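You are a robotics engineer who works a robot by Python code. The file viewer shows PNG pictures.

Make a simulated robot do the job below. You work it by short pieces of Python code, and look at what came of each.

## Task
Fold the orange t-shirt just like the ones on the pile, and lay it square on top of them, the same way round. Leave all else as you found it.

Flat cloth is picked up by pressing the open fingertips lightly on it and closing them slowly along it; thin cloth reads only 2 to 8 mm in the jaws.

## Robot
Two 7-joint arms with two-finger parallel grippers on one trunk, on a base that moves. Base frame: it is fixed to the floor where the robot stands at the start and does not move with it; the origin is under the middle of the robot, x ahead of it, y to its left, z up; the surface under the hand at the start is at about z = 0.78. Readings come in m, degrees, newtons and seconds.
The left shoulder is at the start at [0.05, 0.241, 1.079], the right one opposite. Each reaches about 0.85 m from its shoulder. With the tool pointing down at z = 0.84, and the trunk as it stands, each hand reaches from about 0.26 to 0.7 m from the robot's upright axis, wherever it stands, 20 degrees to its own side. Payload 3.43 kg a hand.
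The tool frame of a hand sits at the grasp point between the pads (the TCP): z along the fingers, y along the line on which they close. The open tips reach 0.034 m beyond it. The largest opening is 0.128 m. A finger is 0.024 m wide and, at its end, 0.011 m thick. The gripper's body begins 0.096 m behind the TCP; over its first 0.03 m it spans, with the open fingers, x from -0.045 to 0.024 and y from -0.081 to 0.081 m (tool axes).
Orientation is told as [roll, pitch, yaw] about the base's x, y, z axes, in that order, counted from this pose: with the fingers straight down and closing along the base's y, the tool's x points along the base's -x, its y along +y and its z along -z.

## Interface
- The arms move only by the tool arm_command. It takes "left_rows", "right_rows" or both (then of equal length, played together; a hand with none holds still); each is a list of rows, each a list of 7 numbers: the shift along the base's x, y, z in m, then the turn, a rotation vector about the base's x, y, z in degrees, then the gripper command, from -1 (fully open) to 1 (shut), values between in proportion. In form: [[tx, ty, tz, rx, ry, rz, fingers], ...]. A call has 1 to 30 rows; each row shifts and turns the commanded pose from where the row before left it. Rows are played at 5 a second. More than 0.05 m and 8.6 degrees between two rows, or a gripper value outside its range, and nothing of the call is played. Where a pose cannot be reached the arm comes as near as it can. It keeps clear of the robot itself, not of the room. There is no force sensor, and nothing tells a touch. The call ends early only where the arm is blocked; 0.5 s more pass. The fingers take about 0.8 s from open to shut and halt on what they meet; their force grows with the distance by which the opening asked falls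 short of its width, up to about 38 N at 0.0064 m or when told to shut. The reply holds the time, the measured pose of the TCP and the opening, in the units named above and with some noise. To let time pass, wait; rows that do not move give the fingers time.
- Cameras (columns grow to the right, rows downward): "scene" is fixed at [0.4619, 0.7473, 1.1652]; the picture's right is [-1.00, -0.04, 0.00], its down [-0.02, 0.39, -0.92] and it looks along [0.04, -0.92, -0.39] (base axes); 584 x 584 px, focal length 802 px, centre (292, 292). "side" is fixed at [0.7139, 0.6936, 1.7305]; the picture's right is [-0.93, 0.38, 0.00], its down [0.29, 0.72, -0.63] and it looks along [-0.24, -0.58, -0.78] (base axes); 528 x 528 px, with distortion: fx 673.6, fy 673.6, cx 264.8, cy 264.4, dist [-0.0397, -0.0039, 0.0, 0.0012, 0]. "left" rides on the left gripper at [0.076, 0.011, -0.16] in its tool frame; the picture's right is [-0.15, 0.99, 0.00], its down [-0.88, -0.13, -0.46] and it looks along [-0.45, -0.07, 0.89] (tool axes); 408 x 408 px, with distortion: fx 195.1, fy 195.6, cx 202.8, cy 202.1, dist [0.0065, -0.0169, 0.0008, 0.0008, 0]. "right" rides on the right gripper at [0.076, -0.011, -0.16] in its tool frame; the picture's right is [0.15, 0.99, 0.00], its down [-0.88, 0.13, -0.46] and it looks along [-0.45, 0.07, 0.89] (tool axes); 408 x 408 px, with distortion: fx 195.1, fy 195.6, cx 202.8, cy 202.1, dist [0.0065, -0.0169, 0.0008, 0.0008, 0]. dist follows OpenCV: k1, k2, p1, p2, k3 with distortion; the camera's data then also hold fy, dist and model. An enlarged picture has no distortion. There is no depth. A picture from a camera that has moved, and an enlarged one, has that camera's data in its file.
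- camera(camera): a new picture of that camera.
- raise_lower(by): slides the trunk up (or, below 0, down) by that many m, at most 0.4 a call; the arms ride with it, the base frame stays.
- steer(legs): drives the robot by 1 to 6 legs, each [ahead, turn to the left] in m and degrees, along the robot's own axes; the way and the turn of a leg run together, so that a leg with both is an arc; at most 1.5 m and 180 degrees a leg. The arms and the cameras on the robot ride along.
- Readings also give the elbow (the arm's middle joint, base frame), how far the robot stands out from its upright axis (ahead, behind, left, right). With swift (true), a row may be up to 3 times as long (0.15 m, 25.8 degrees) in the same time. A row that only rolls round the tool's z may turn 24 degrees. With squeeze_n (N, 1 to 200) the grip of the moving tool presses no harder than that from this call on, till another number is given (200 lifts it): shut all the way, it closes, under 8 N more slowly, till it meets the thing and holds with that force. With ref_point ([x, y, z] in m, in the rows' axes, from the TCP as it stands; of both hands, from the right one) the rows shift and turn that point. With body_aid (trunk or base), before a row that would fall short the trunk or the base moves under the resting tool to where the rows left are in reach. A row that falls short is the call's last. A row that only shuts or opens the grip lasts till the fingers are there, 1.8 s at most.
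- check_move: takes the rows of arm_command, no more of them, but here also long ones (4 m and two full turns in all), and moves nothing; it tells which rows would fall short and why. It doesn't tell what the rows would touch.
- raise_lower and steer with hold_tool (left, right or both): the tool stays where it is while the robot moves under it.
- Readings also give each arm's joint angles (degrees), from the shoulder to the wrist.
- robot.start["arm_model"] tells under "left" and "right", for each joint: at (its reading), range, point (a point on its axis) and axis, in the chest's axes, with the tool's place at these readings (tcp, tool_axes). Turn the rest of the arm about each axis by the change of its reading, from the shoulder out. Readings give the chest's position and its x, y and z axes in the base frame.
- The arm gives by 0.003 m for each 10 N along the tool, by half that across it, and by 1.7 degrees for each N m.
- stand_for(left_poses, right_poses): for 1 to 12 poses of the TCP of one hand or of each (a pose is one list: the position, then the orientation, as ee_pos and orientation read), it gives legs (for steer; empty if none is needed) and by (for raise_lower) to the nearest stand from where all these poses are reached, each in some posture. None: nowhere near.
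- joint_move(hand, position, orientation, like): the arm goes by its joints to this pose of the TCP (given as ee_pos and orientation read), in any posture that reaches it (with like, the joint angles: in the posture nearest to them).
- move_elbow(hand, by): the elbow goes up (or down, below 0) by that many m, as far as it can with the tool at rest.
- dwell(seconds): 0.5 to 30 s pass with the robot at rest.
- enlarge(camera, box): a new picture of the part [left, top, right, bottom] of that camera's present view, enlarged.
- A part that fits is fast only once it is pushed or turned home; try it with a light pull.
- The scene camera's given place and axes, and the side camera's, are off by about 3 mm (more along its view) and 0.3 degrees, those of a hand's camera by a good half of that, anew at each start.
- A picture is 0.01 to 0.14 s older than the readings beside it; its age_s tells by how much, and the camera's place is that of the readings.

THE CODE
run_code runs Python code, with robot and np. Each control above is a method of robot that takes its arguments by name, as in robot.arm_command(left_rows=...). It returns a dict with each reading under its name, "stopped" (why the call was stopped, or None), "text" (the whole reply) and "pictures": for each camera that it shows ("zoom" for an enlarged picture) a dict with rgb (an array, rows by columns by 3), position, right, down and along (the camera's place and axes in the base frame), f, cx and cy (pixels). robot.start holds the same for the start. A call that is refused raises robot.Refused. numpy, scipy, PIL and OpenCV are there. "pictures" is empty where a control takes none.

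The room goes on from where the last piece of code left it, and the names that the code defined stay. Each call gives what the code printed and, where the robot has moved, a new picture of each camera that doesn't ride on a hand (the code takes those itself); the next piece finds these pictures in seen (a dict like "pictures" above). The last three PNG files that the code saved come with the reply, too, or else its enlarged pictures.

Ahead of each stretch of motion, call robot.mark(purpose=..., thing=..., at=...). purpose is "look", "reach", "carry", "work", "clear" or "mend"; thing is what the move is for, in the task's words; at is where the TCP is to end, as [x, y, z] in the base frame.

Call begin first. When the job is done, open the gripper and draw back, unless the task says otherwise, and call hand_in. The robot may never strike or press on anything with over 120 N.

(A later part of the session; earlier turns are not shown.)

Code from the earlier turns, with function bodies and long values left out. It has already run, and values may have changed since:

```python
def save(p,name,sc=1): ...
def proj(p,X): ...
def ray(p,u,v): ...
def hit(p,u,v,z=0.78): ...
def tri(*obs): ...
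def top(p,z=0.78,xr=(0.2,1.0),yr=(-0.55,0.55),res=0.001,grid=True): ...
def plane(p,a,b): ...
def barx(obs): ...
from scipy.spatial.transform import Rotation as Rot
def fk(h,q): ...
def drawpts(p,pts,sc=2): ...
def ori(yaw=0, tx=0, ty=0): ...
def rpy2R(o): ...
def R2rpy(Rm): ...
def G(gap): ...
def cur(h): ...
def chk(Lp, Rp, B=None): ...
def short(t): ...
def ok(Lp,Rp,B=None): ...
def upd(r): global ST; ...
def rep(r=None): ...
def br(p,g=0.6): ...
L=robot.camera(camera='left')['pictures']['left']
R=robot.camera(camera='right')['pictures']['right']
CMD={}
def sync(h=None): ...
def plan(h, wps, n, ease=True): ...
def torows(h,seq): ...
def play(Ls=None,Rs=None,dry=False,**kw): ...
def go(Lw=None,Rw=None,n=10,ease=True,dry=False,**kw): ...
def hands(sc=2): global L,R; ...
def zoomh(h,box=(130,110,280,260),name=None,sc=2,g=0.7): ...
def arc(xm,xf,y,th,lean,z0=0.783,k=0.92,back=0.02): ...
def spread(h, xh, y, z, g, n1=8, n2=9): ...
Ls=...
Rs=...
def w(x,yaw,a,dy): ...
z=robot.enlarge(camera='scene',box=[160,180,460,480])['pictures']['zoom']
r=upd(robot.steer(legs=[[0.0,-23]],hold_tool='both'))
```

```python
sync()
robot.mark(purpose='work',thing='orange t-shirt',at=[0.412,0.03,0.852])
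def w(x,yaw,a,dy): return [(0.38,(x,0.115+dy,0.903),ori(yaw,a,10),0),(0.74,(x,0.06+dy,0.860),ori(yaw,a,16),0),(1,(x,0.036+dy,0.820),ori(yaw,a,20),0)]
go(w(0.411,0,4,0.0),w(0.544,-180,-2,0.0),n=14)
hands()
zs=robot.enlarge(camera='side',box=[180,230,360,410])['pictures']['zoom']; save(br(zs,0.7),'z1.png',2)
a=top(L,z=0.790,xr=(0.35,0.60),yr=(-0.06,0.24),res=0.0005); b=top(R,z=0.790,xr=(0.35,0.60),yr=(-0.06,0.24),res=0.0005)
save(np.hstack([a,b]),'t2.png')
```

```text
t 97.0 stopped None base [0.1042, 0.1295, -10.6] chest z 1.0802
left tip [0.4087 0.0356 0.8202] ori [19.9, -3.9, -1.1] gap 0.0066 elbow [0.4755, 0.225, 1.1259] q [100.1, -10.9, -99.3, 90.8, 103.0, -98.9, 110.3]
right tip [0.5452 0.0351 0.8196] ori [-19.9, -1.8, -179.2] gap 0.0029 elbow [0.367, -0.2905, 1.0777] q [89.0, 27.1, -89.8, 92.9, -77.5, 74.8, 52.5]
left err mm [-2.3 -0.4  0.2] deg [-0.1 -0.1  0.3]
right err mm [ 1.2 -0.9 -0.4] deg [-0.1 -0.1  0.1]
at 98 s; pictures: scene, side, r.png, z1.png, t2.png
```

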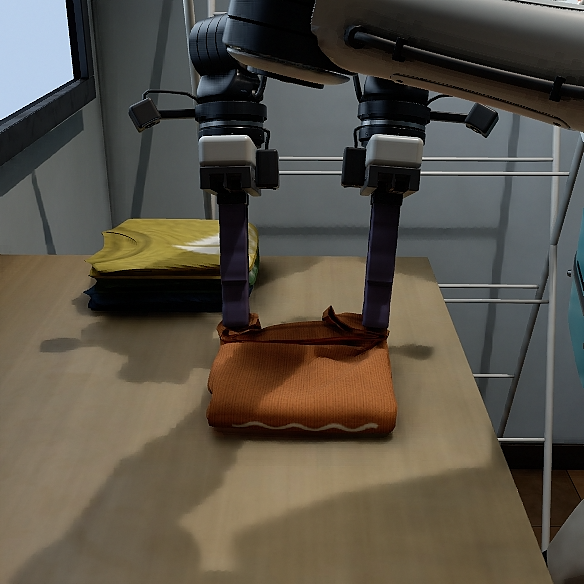

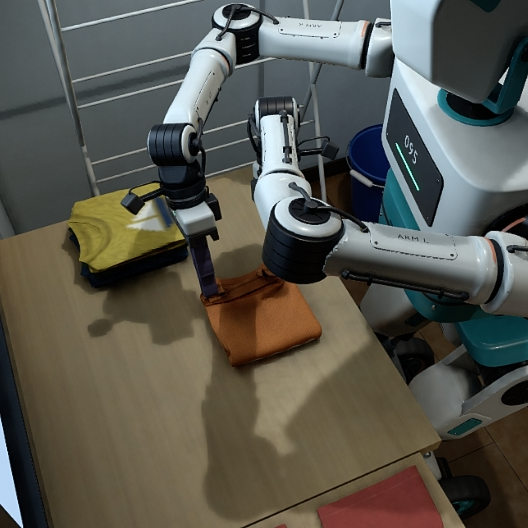

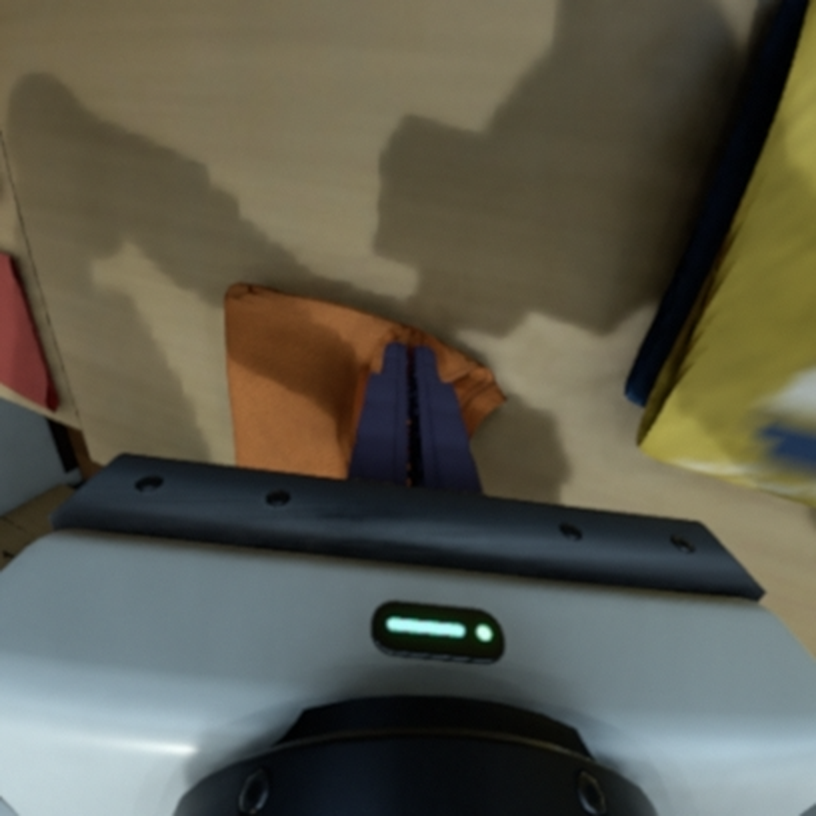

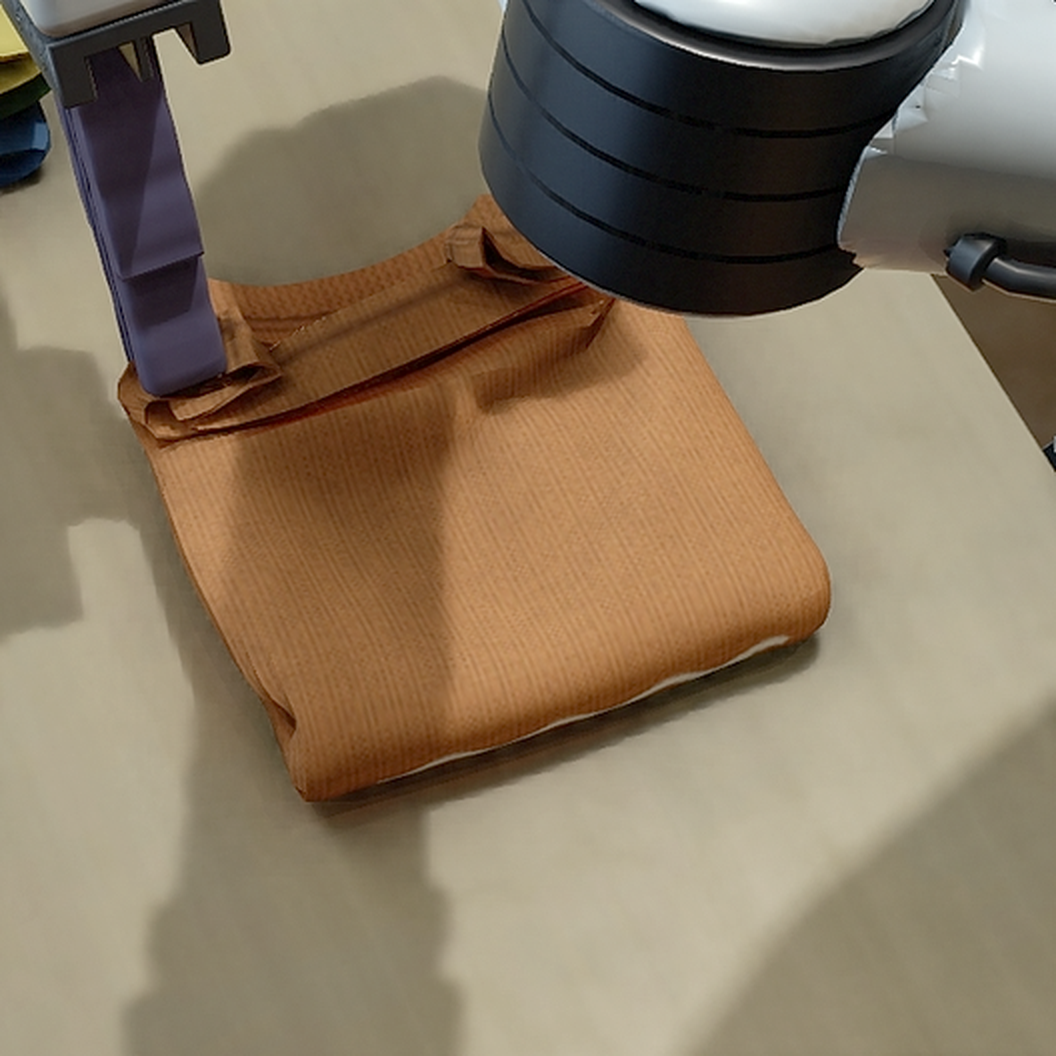

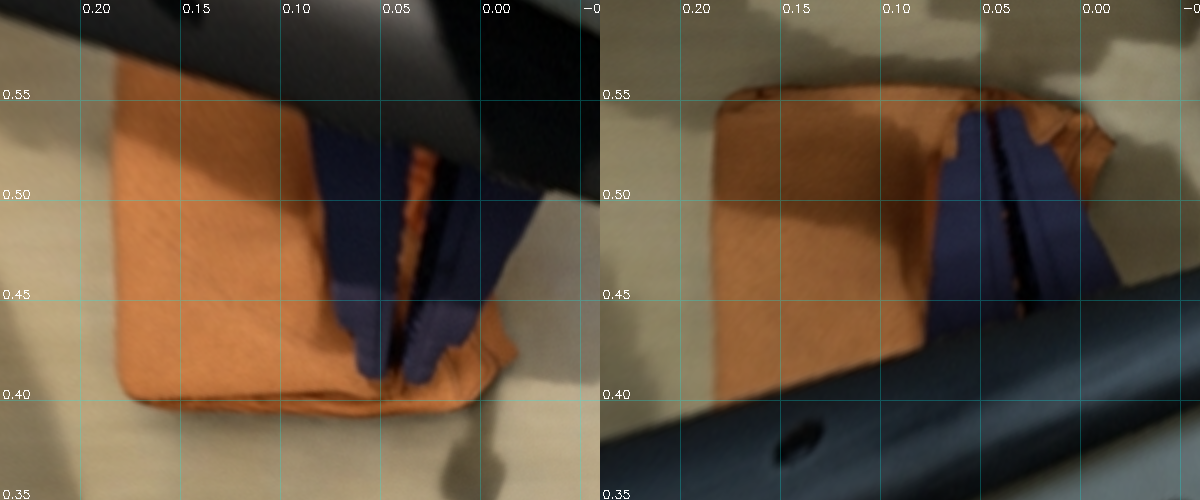

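```python
robot.mark(purpose='work',thing='orange t-shirt',at=[0.411,0.012,0.842])
def w(x,yaw,a): return [(1,(x,0.023,0.809),ori(yaw,a,20),0)]
go(w(0.411,0,4),w(0.542,-180,-2),n=4)
robot.mark(purpose='clear',thing='orange t-shirt',at=[0.415,0.03,0.885])
def w(x,yaw,a): return [(0.2,(x,0.021,0.810),ori(yaw,a,20),0.013),(0.6,(x,0.010,0.814),ori(yaw,a,17),0.034),(1,(x,0.016,0.85),ori(yaw,a,10),0.036)]
go(w(0.411,0,4),w(0.542,-180,-2),n=9,ease=False)
hands()
zs=robot.enlarge(camera='side',box=[180,230,360,410])['pictures']['zoom']; save(br(zs,0.7),'z1.png',2)
zc=robot.enlarge(camera='scene',box=[190,260,420,460])['pictures']['zoom']; save(br(zc,0.7),'z2.png',1.7)
a=top(L,z=0.80,xr=(0.35,0.60),yr=(-0.06,0.24),res=0.0005); b=top(R,z=0.80,xr=(0.35,0.60),yr=(-0.06,0.24),res=0.0005)
save(np.hstack([a,b]),'t2.png')
```

```text
t 98.9 stopped None base [0.1042, 0.1295, -10.6] chest z 1.0802
left tip [0.4103 0.0235 0.808 ] ori [19.9, -3.9, -1.2] gap 0.0066 elbow [0.4703, 0.2174, 1.1218] q [98.7, -13.2, -100.4, 87.6, 102.0, -98.2, 109.3]
right tip [0.5419 0.0231 0.8083] ori [-19.9, -1.8, -179.2] gap 0.0029 elbow [0.3556, -0.2996, 1.0684] q [88.0, 29.2, -90.3, 93.9, -78.1, 74.2, 51.2]
left err mm [-0.7  0.5 -1. ] deg [-0.1 -0.1  0.2]
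right err mm [-0.1  0.1 -0.7] deg [-0.1 -0.1  0.1]
t 101.7 stopped None base [0.1042, 0.1295, -10.6] chest z 1.0797
left tip [0.41   0.0151 0.8507] ori [10.3, -4.2, -0.6] gap 0.0357 elbow [0.4836, 0.2505, 1.1468] q [103.1, -5.9, -94.2, 96.2, 102.3, -94.2, 111.6]
right tip [0.543  0.0162 0.8506] ori [-9.9, -2.2, -179.7] gap 0.0416 elbow [0.3711, -0.27, 1.1068] q [95.7, 23.3, -90.9, 91.7, -77.7, 84.0, 57.0]
left err mm [-1.  -0.9  0.7] deg [ 0.3 -0.3  0.1]
right err mm [1.  0.2 0.6] deg [-0.1  0.2 -0. ]
at 102 s; pictures: scene, side, z1.png, z2.png, t2.png
```

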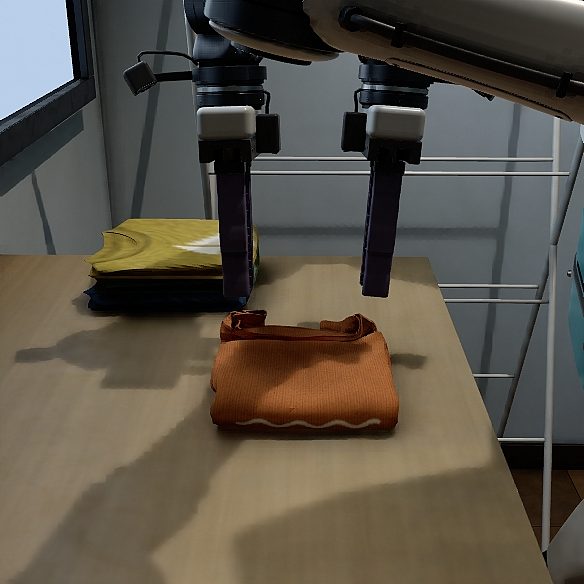

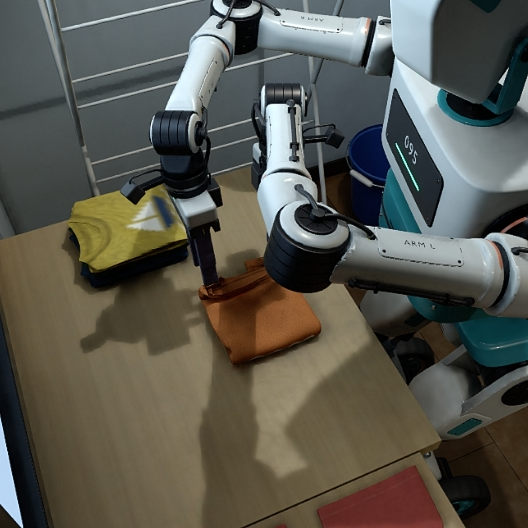

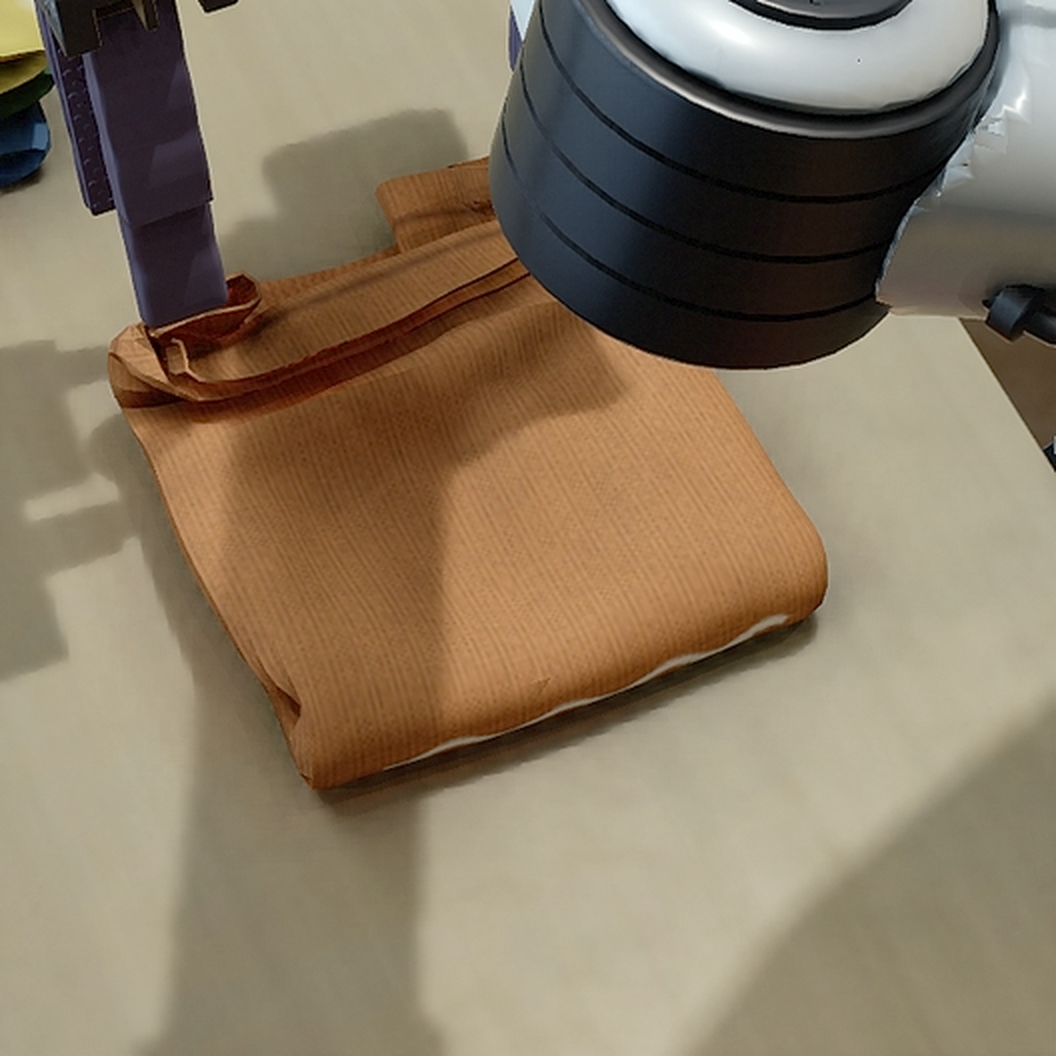

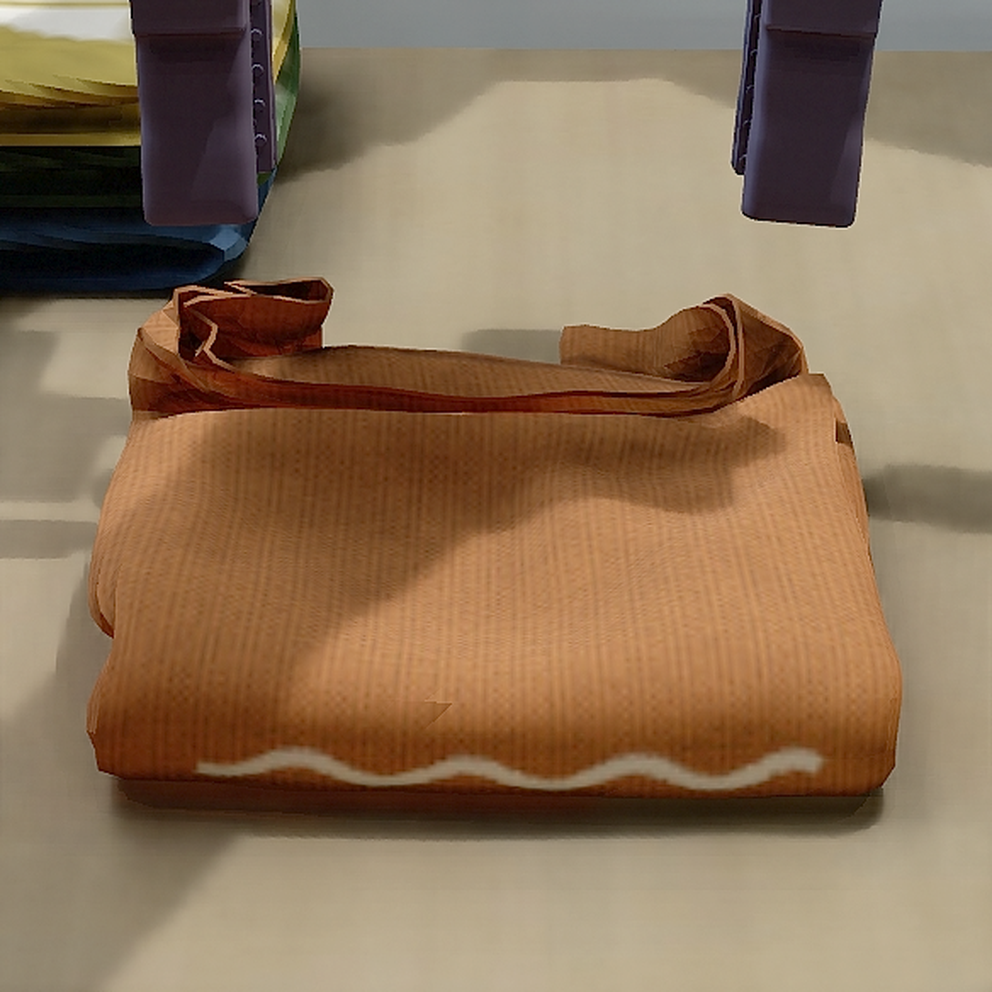

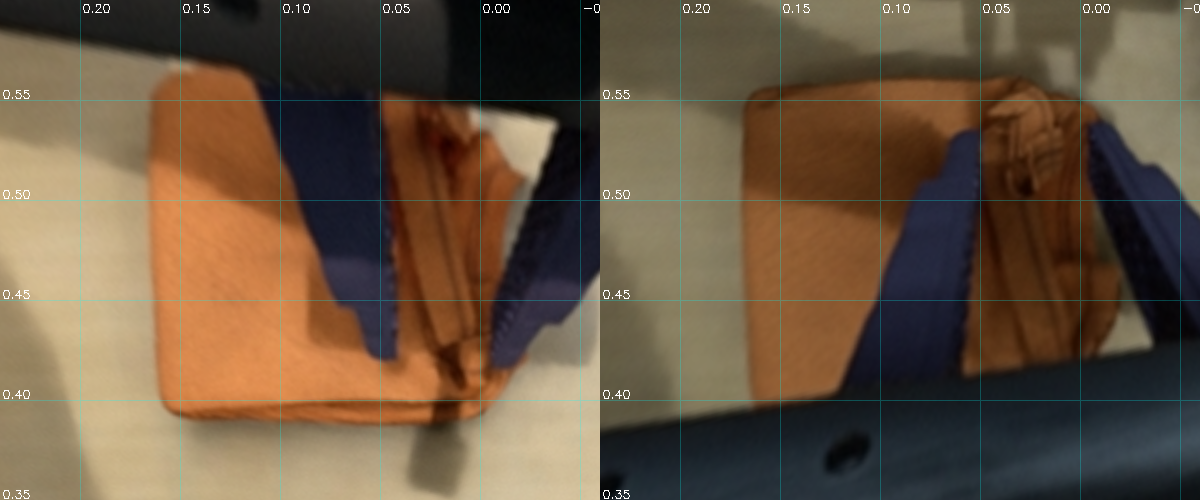

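```python
robot.mark(purpose='work',thing='orange t-shirt',at=[0.425,0.03,0.829])
def spready(h,x,yh,z,g,Rm,n1=9,n2=10):
    a=plan(h,[(0.6,(x,yh,z+0.034),Rm,0.003),(1,(x,yh,z),Rm,0.003)],n1)
    for i in range(1,n2+1):
        gg=0.003+(g-0.003)*i/n2
        lag=0.003+(g-0.003)*max(0,i-0.8)/n2
        a.append((np.array([x,yh-(lag-0.003)/2,z]),Rm,gg))
    a.append((np.array([x,yh-(g-0.003)/2,z]),Rm,g))
    return a
play(spready('left',0.424,0.064,0.7945,0.074,ori(0,6)),spready('right',0.531,0.073,0.7940,0.080,ori(-180,-4)))
hands()
zs=robot.enlarge(camera='side',box=[180,230,360,410])['pictures']['zoom']; save(br(zs,0.7),'z1.png',2)
zc=robot.enlarge(camera='scene',box=[190,260,420,460])['pictures']['zoom']; save(br(zc,0.7),'z2.png',1.7)
a=top(L,z=0.795,xr=(0.35,0.60),yr=(-0.06,0.24),res=0.0004); b=top(R,z=0.795,xr=(0.35,0.60),yr=(-0.06,0.24),res=0.0004)
save((255*(np.hstack([a,b])/255.)**0.7).astype(np.uint8),'t2.png')
```

```text
t 106.1 stopped None base [0.1042, 0.1295, -10.6] chest z 1.0797
left tip [0.4238 0.0271 0.796 ] ori [0.4, -6.1, 0.1] gap 0.0742 elbow [0.5015, 0.3037, 1.1136] q [97.0, 4.0, -98.6, 109.3, 88.6, -83.1, 116.3]
right tip [0.5339 0.0353 0.7948] ori [-0.3, -4.1, -179.7] gap 0.0799 elbow [0.4013, -0.2218, 1.0931] q [93.7, 13.2, -97.5, 87.7, -82.4, 85.2, 62.4]
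left err mm [-0.2 -1.4  1.5] deg [ 0.4 -0.1  0.1]
right err mm [2.9 0.8 0.8] deg [0.3 0.1 0.3]
at 106 s; pictures: scene, side, z1.png, z2.png, t2.png
```

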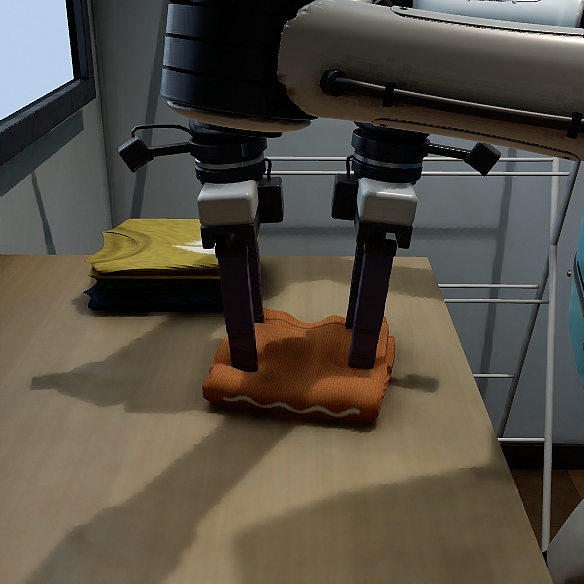

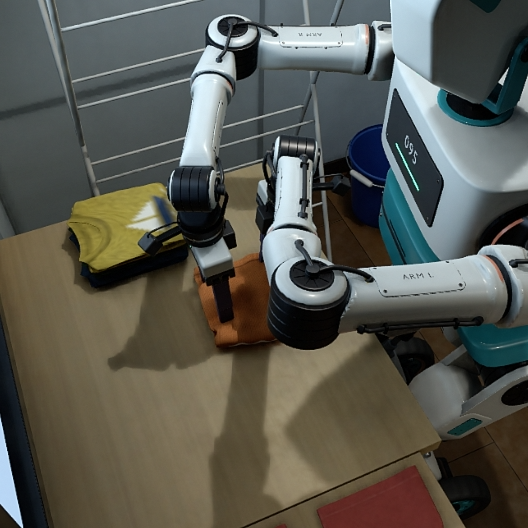

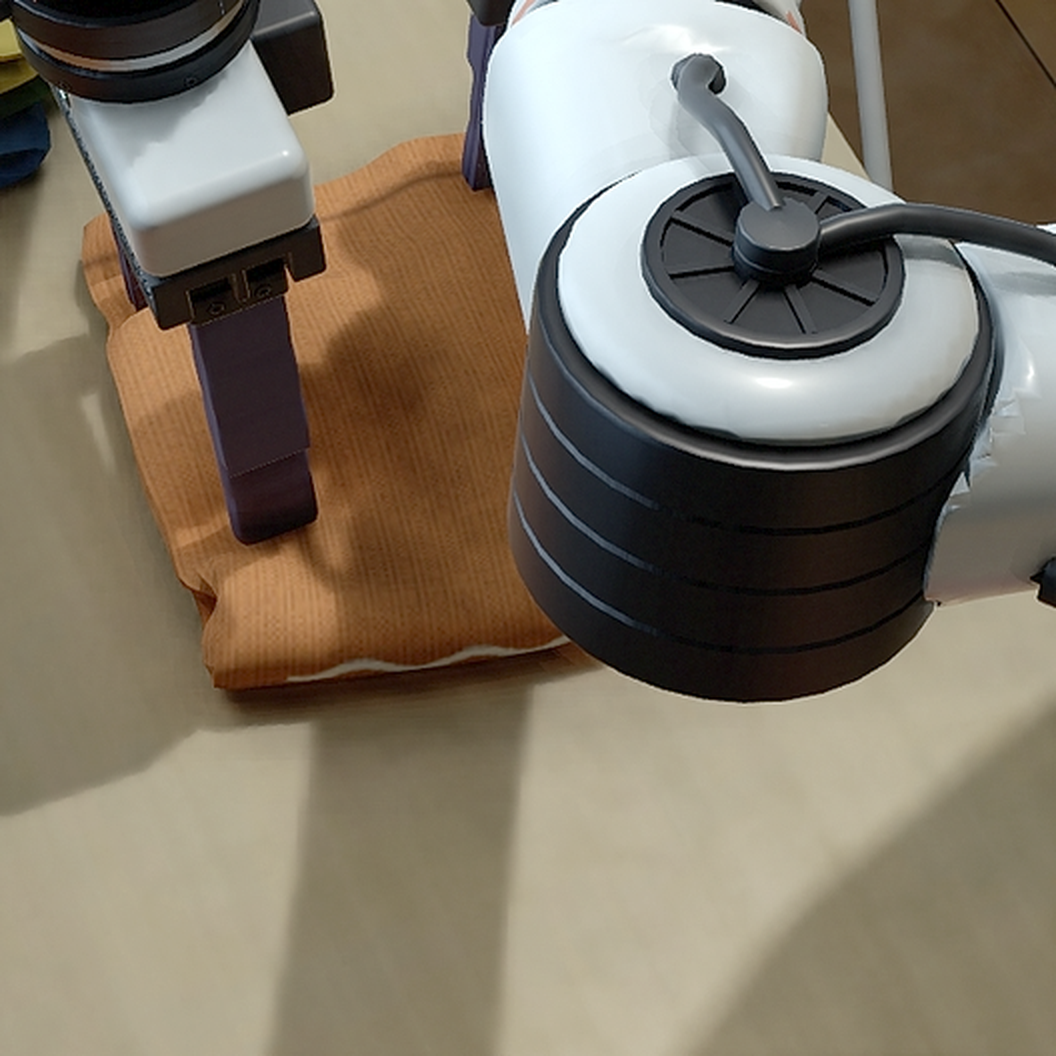

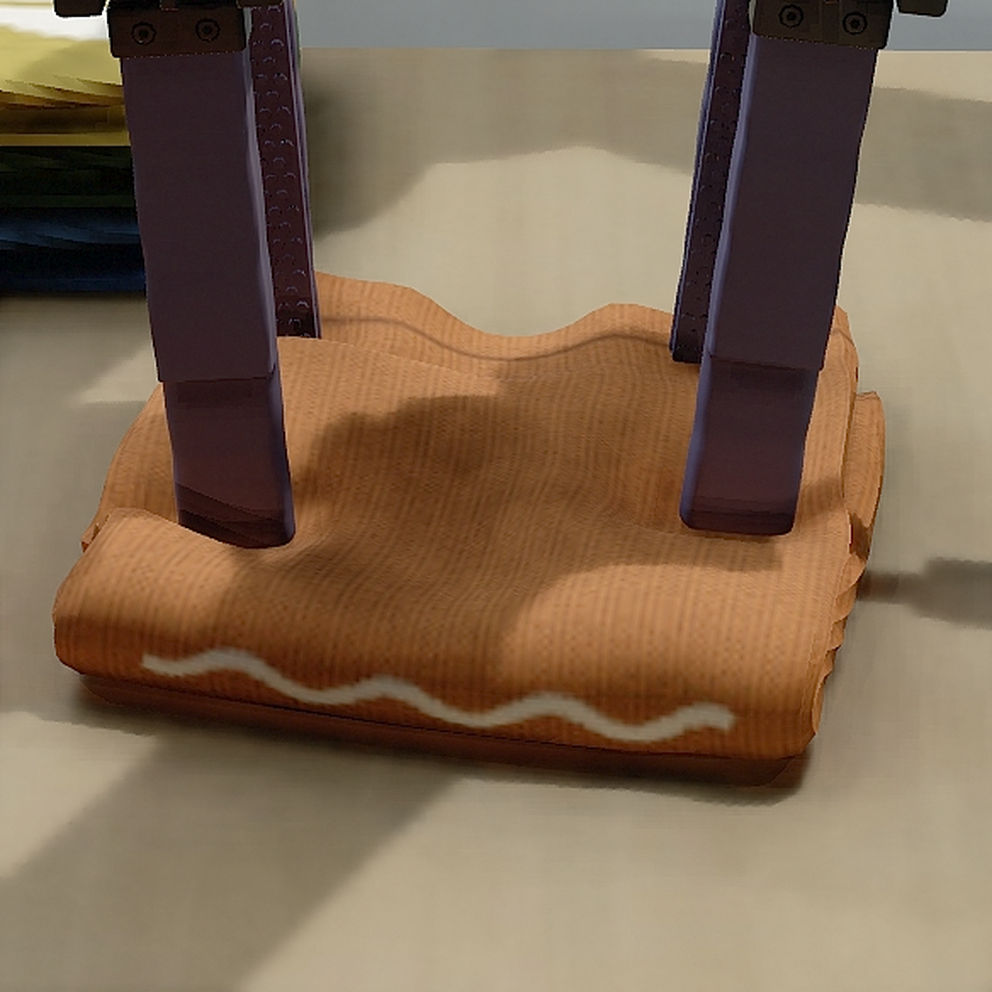

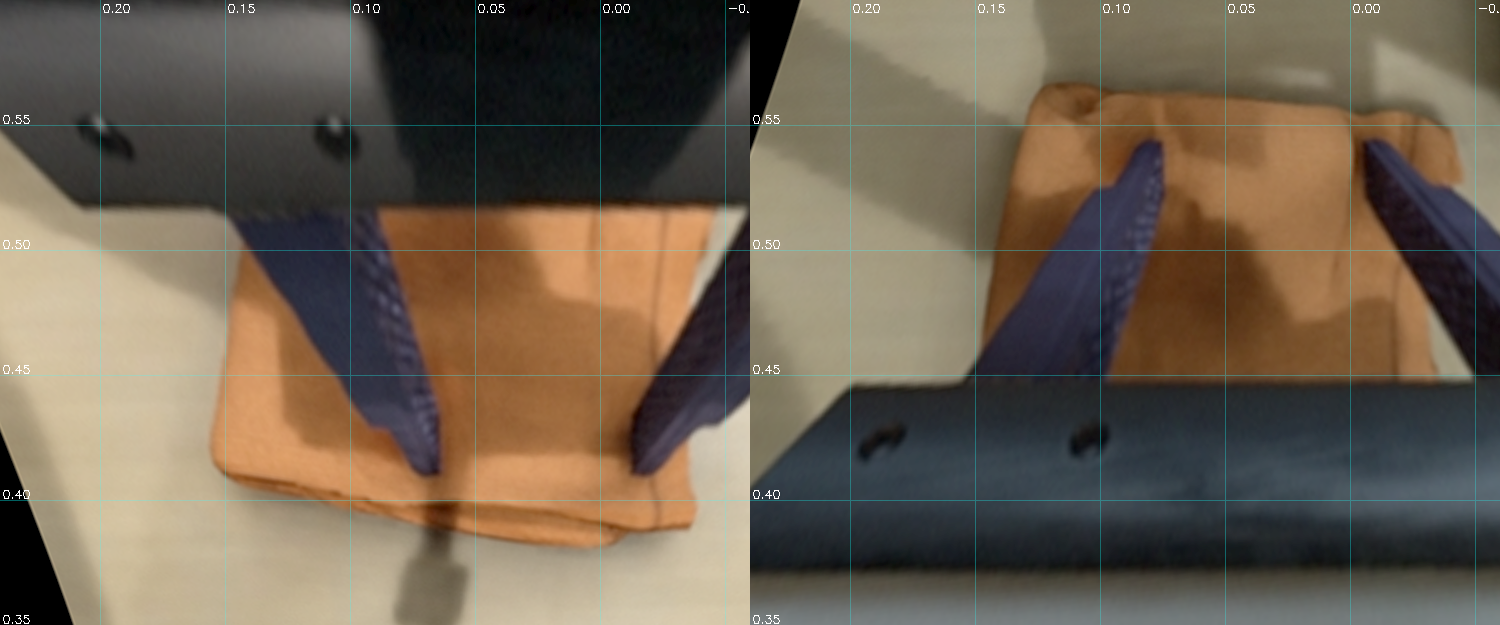

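```python
robot.mark(purpose='reach',thing='orange t-shirt',at=[0.43,0.14,0.83])
pl=CMD['left'][0]; pr=CMD['right'][0]
go([(0.4,pl+[0,0,0.035],None,None),(1,(0.427,0.135,0.865),ori(10,4),0.06)],
   [(0.4,pr+[0,0,0.035],None,None),(1,(0.548,0.115,0.865),ori(-170,-3),0.06)],n=9)
hands()
zs=robot.enlarge(camera='side',box=[180,230,360,410])['pictures']['zoom']; save(br(zs,0.7),'z1.png',2)
zc=robot.enlarge(camera='scene',box=[190,260,420,460])['pictures']['zoom']; save(br(zc,0.7),'z2.png',1.7)
a=top(L,z=0.797,xr=(0.35,0.60),yr=(-0.08,0.22),res=0.0004); b=top(R,z=0.797,xr=(0.35,0.60),yr=(-0.08,0.22),res=0.0004)
save((255*(np.hstack([a,b])/255.)**0.7).astype(np.uint8),'t2.png')
```

```text
t 108.8 stopped None base [0.1042, 0.1295, -10.6] chest z 1.0793
left tip [0.4254 0.1352 0.8665] ori [-0.4, -4.1, 10.1] gap 0.0602 elbow [0.4962, 0.4186, 1.1495] q [103.8, 25.7, -90.5, 126.4, 99.5, -88.8, 121.4]
right tip [0.5487 0.1145 0.8652] ori [-0.3, -3.0, -170.0] gap 0.0653 elbow [0.4129, -0.1441, 1.1322] q [100.0, -1.6, -92.8, 73.3, -76.8, 91.4, 53.7]
left err mm [-1.6  0.2  1.5] deg [ 0.3 -0.1  0.1]
right err mm [ 0.7 -0.5  0.2] deg [-0.2  0.  -0. ]
at 109 s; pictures: scene, side, z1.png, z2.png, t2.png
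```

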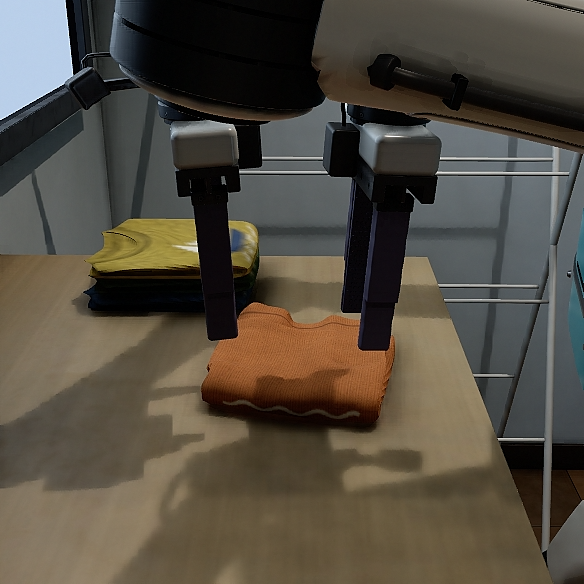

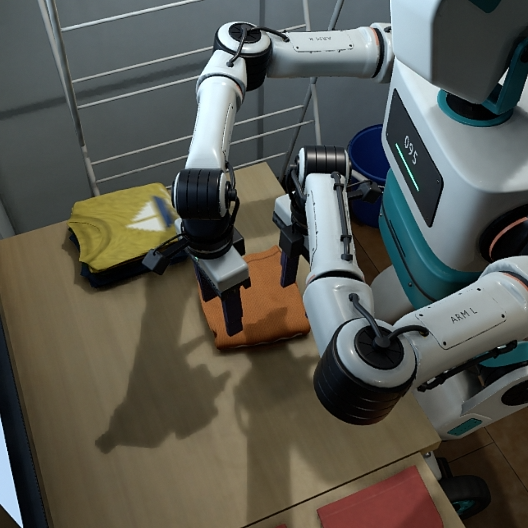

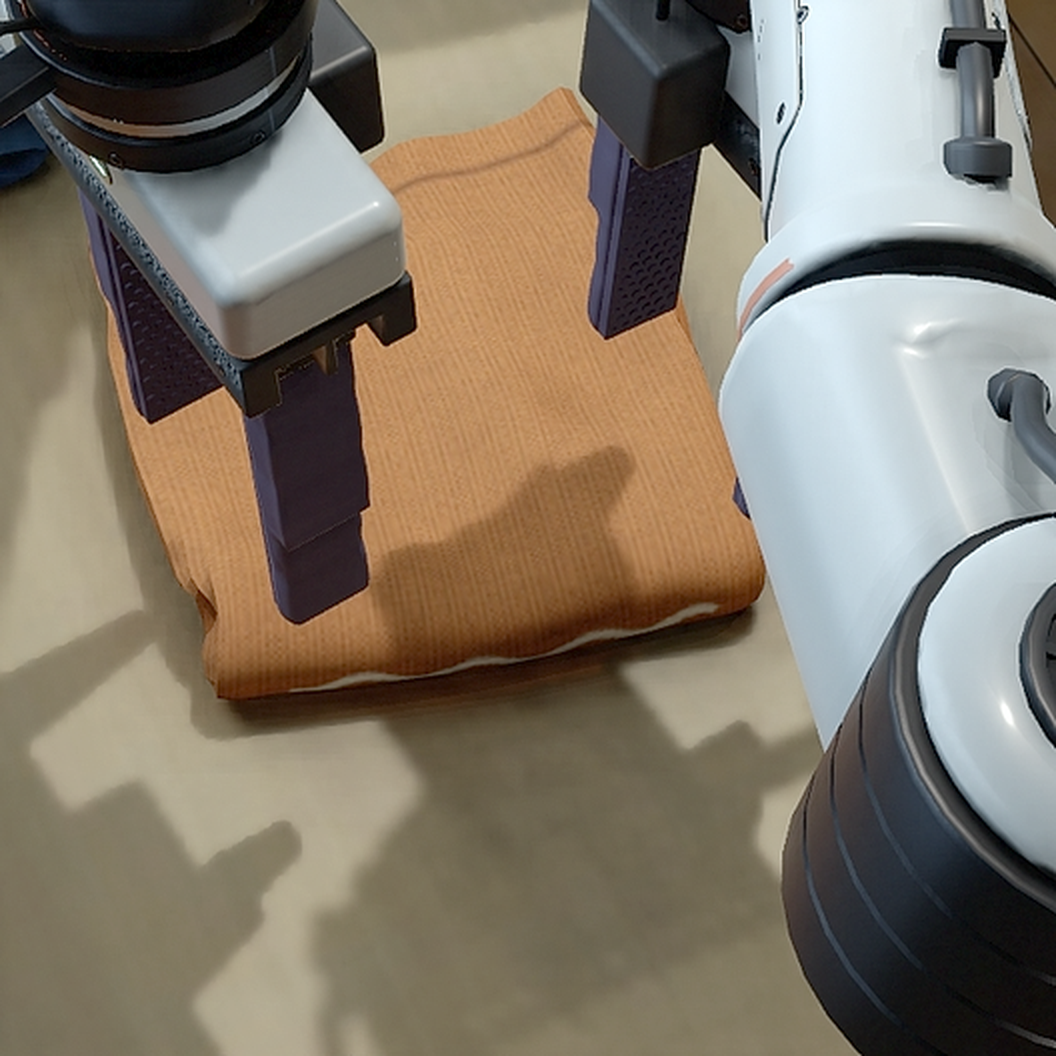

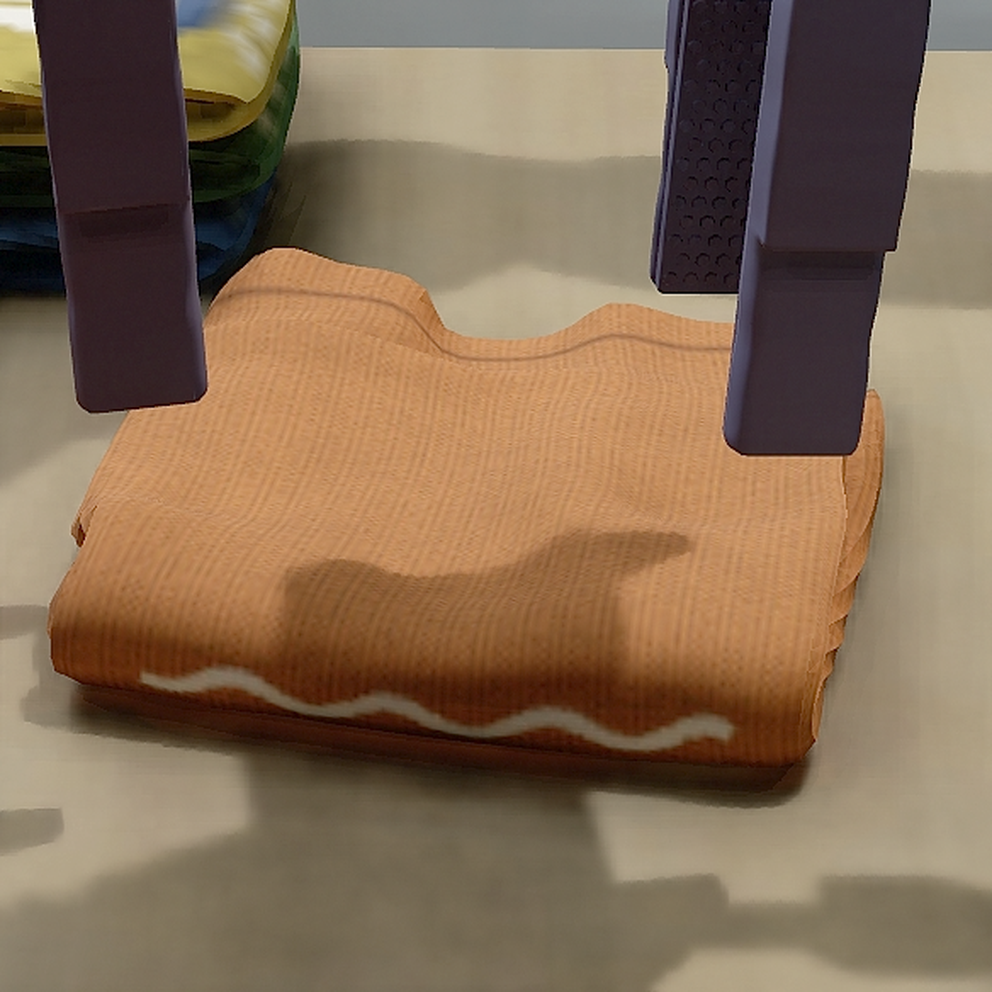

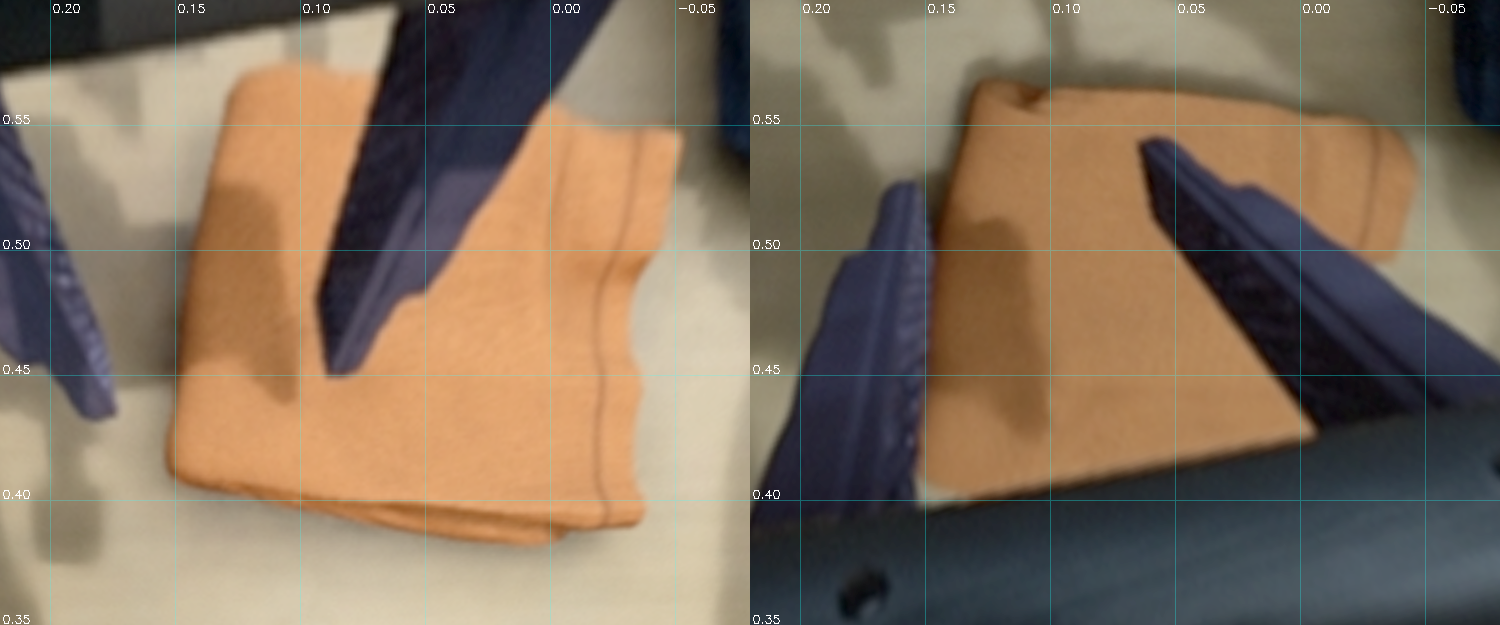

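```python
def Rz(a): return Rot.from_euler('z',a,degrees=True).as_matrix()
nrm=np.array([0.156,0.988,0]); 
AL=np.array([0.432,0.1515,0]); AR=np.array([0.546,0.134,0])
RL=Rz(-9)@ori(0,5,-14); RR=Rz(-9)@ori(-180,-1,-14)
robot.mark(purpose='reach',thing='orange t-shirt',at=[0.43,0.146,0.825])
def w(A,Rm): 
    c=A-0.014*nrm
    return [(0.65,c+0.006*nrm+[0,0,0.82],Rm,0.040),(1,c+[0,0,0.7915],Rm,0.040)]
go(w(AL,RL),w(AR,RR),n=10)
zoomh('left',(130,110,280,260),g=0.55); zoomh('right',(130,110,280,260),g=0.55)
zc=robot.enlarge(camera='scene',box=[190,260,420,460])['pictures']['zoom']; save(br(zc,0.7),'z2.png',1.7)
```

```text
t 111.7 stopped None base [0.1042, 0.1295, -10.6] chest z 1.0796
left tip [0.43   0.1375 0.7923] ori [-13.7, -5.0, -7.6] gap 0.0407 elbow [0.4776, 0.4977, 1.0795] q [90.6, 41.2, -96.6, 135.9, 79.0, -72.4, 98.9]
right tip [0.5442 0.1201 0.7911] ori [14.1, -0.9, 170.8] gap 0.0403 elbow [0.4166, -0.0754, 1.1063] q [96.0, -14.7, -103.5, 62.8, -80.8, 93.2, 74.0]
left err mm [ 0.2 -0.1  0.8] deg [ 0.3 -0.2  0.2]
right err mm [ 0.3 -0.1 -0.4] deg [-0.1 -0.1  0. ]
at 112 s; pictures: scene, side, z_left.png, z_right.png, z2.png
```

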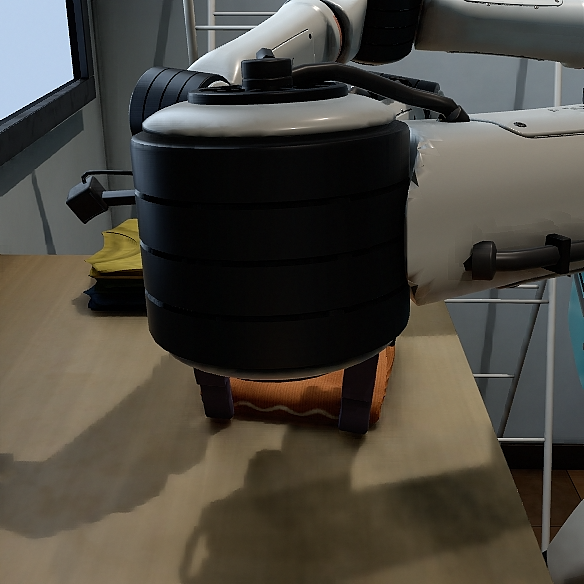

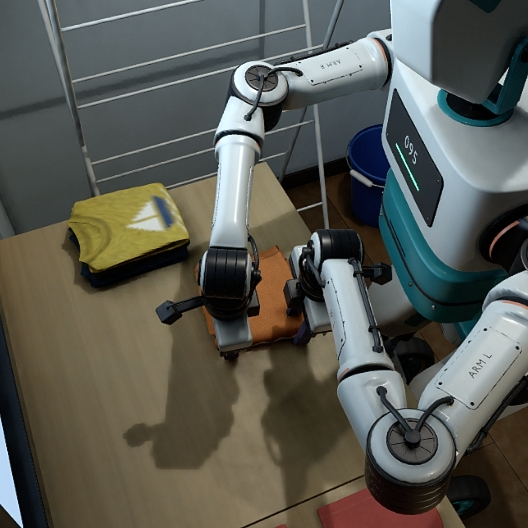

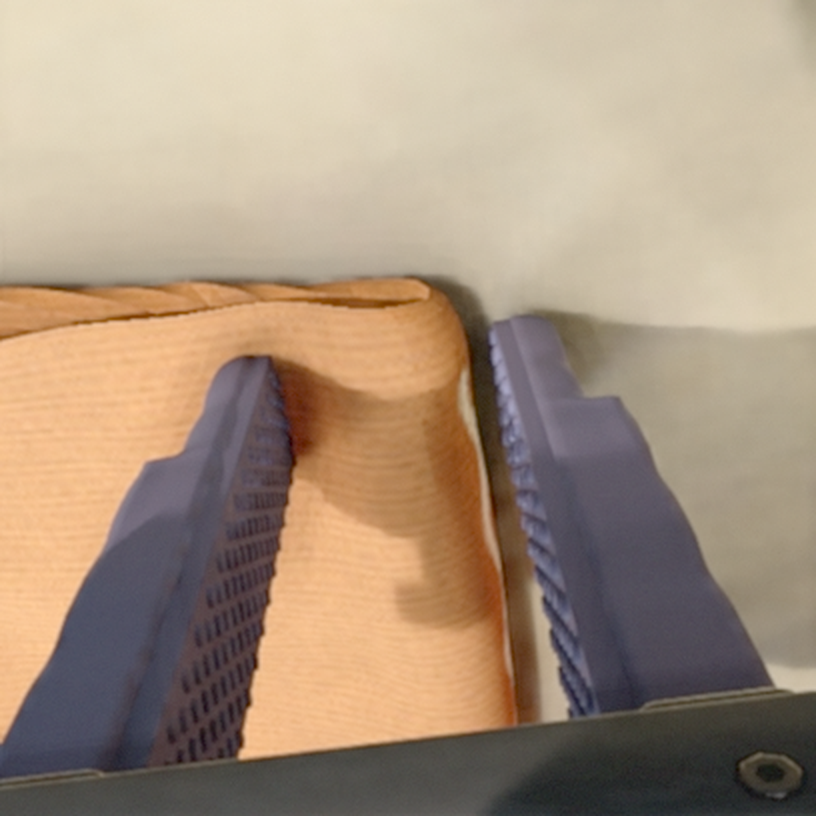

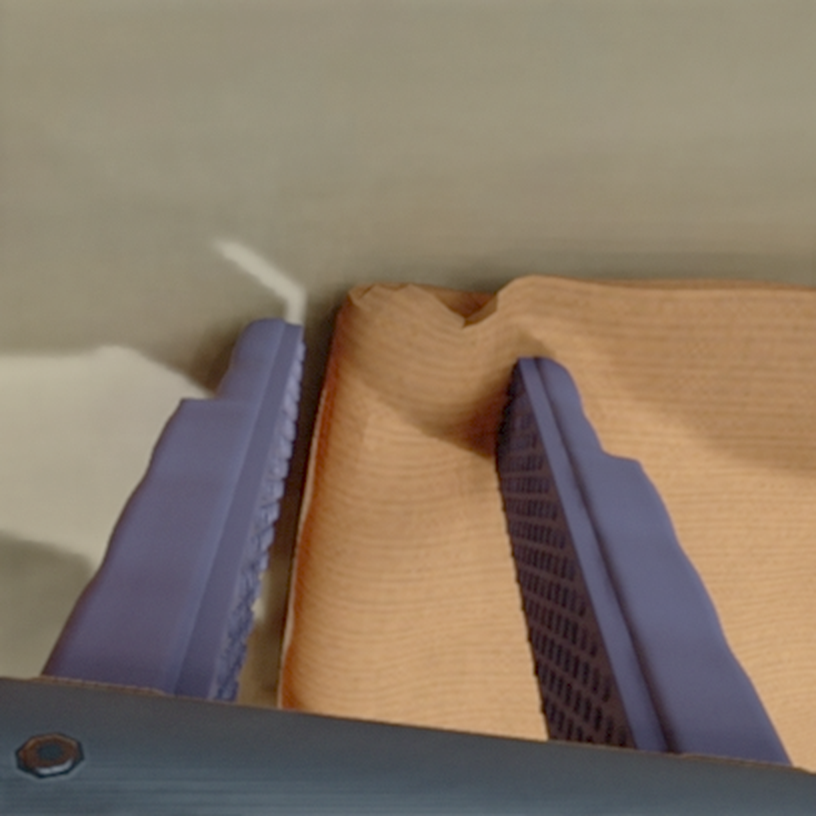

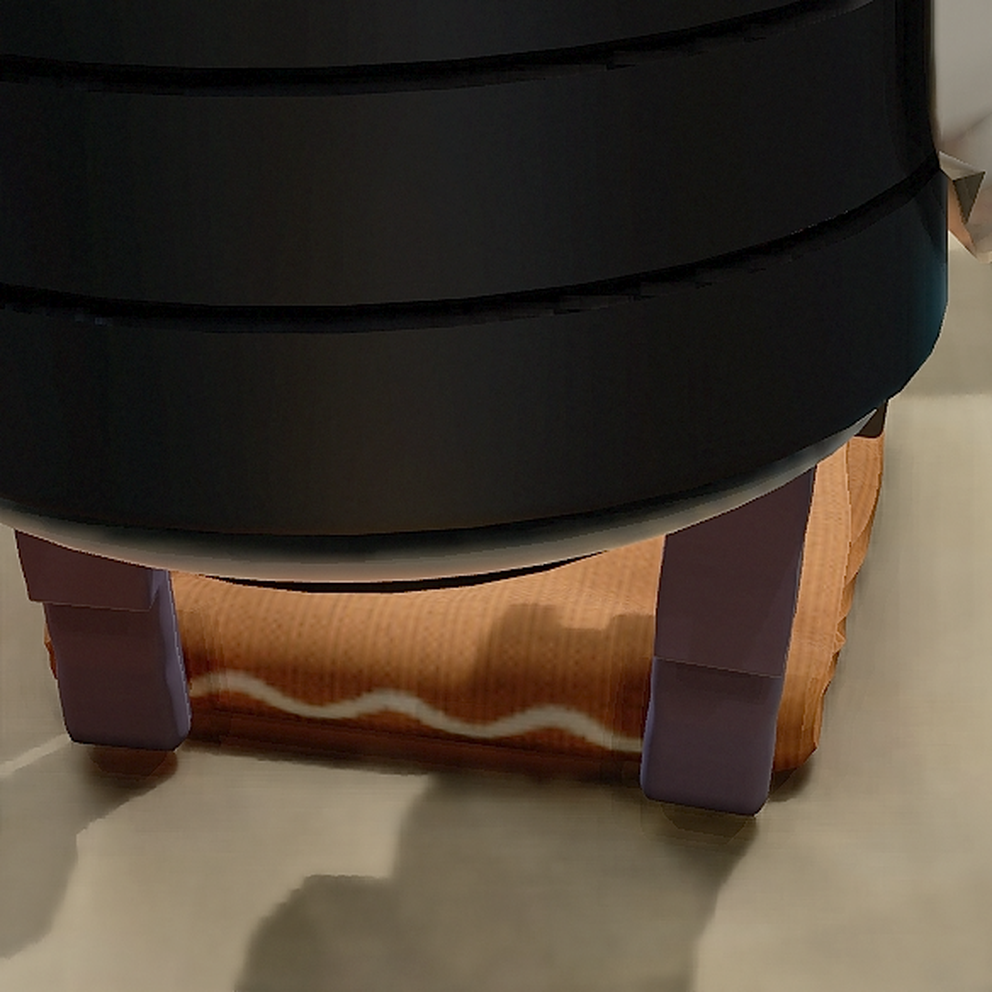

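```python
robot.mark(purpose='reach',thing='orange t-shirt',at=[0.43,0.152,0.828])
def w(A): return [(0.85,A-0.006*nrm+[0,0,0.7945],None,0.0),(1,None,None,0.0)]
go(w(AL),w(AR),n=11,ease=False)
zoomh('left',(140,120,270,250),g=0.55); zoomh('right',(140,120,270,250),g=0.55)
zc=robot.enlarge(camera='scene',box=[190,280,420,460])['pictures']['zoom']; save(br(zc,0.7),'z2.png',1.7)
```

```text
t 124.3 stopped None base [0.1042, 0.1295, -10.6] chest z 1.0796
left tip [0.4309 0.1466 0.7951] ori [-14.1, -5.0, -7.5] gap 0.0079 elbow [0.474, 0.5102, 1.0811] q [90.9, 43.3, -96.2, 136.7, 79.5, -72.3, 97.6]
right tip [0.5465 0.1277 0.7944] ori [13.7, -1.0, 170.9] gap 0.0077 elbow [0.416, -0.0695, 1.1064] q [96.0, -15.9, -103.1, 61.0, -80.5, 93.5, 73.5]
left err mm [-0.2  1.   0.6] deg [-0.1 -0.1  0.3]
right err mm [ 1.4 -0.3 -0.1] deg [ 0.3 -0.   0.1]
at 124 s; pictures: scene, side, z_left.png, z_right.png, z2.png
```

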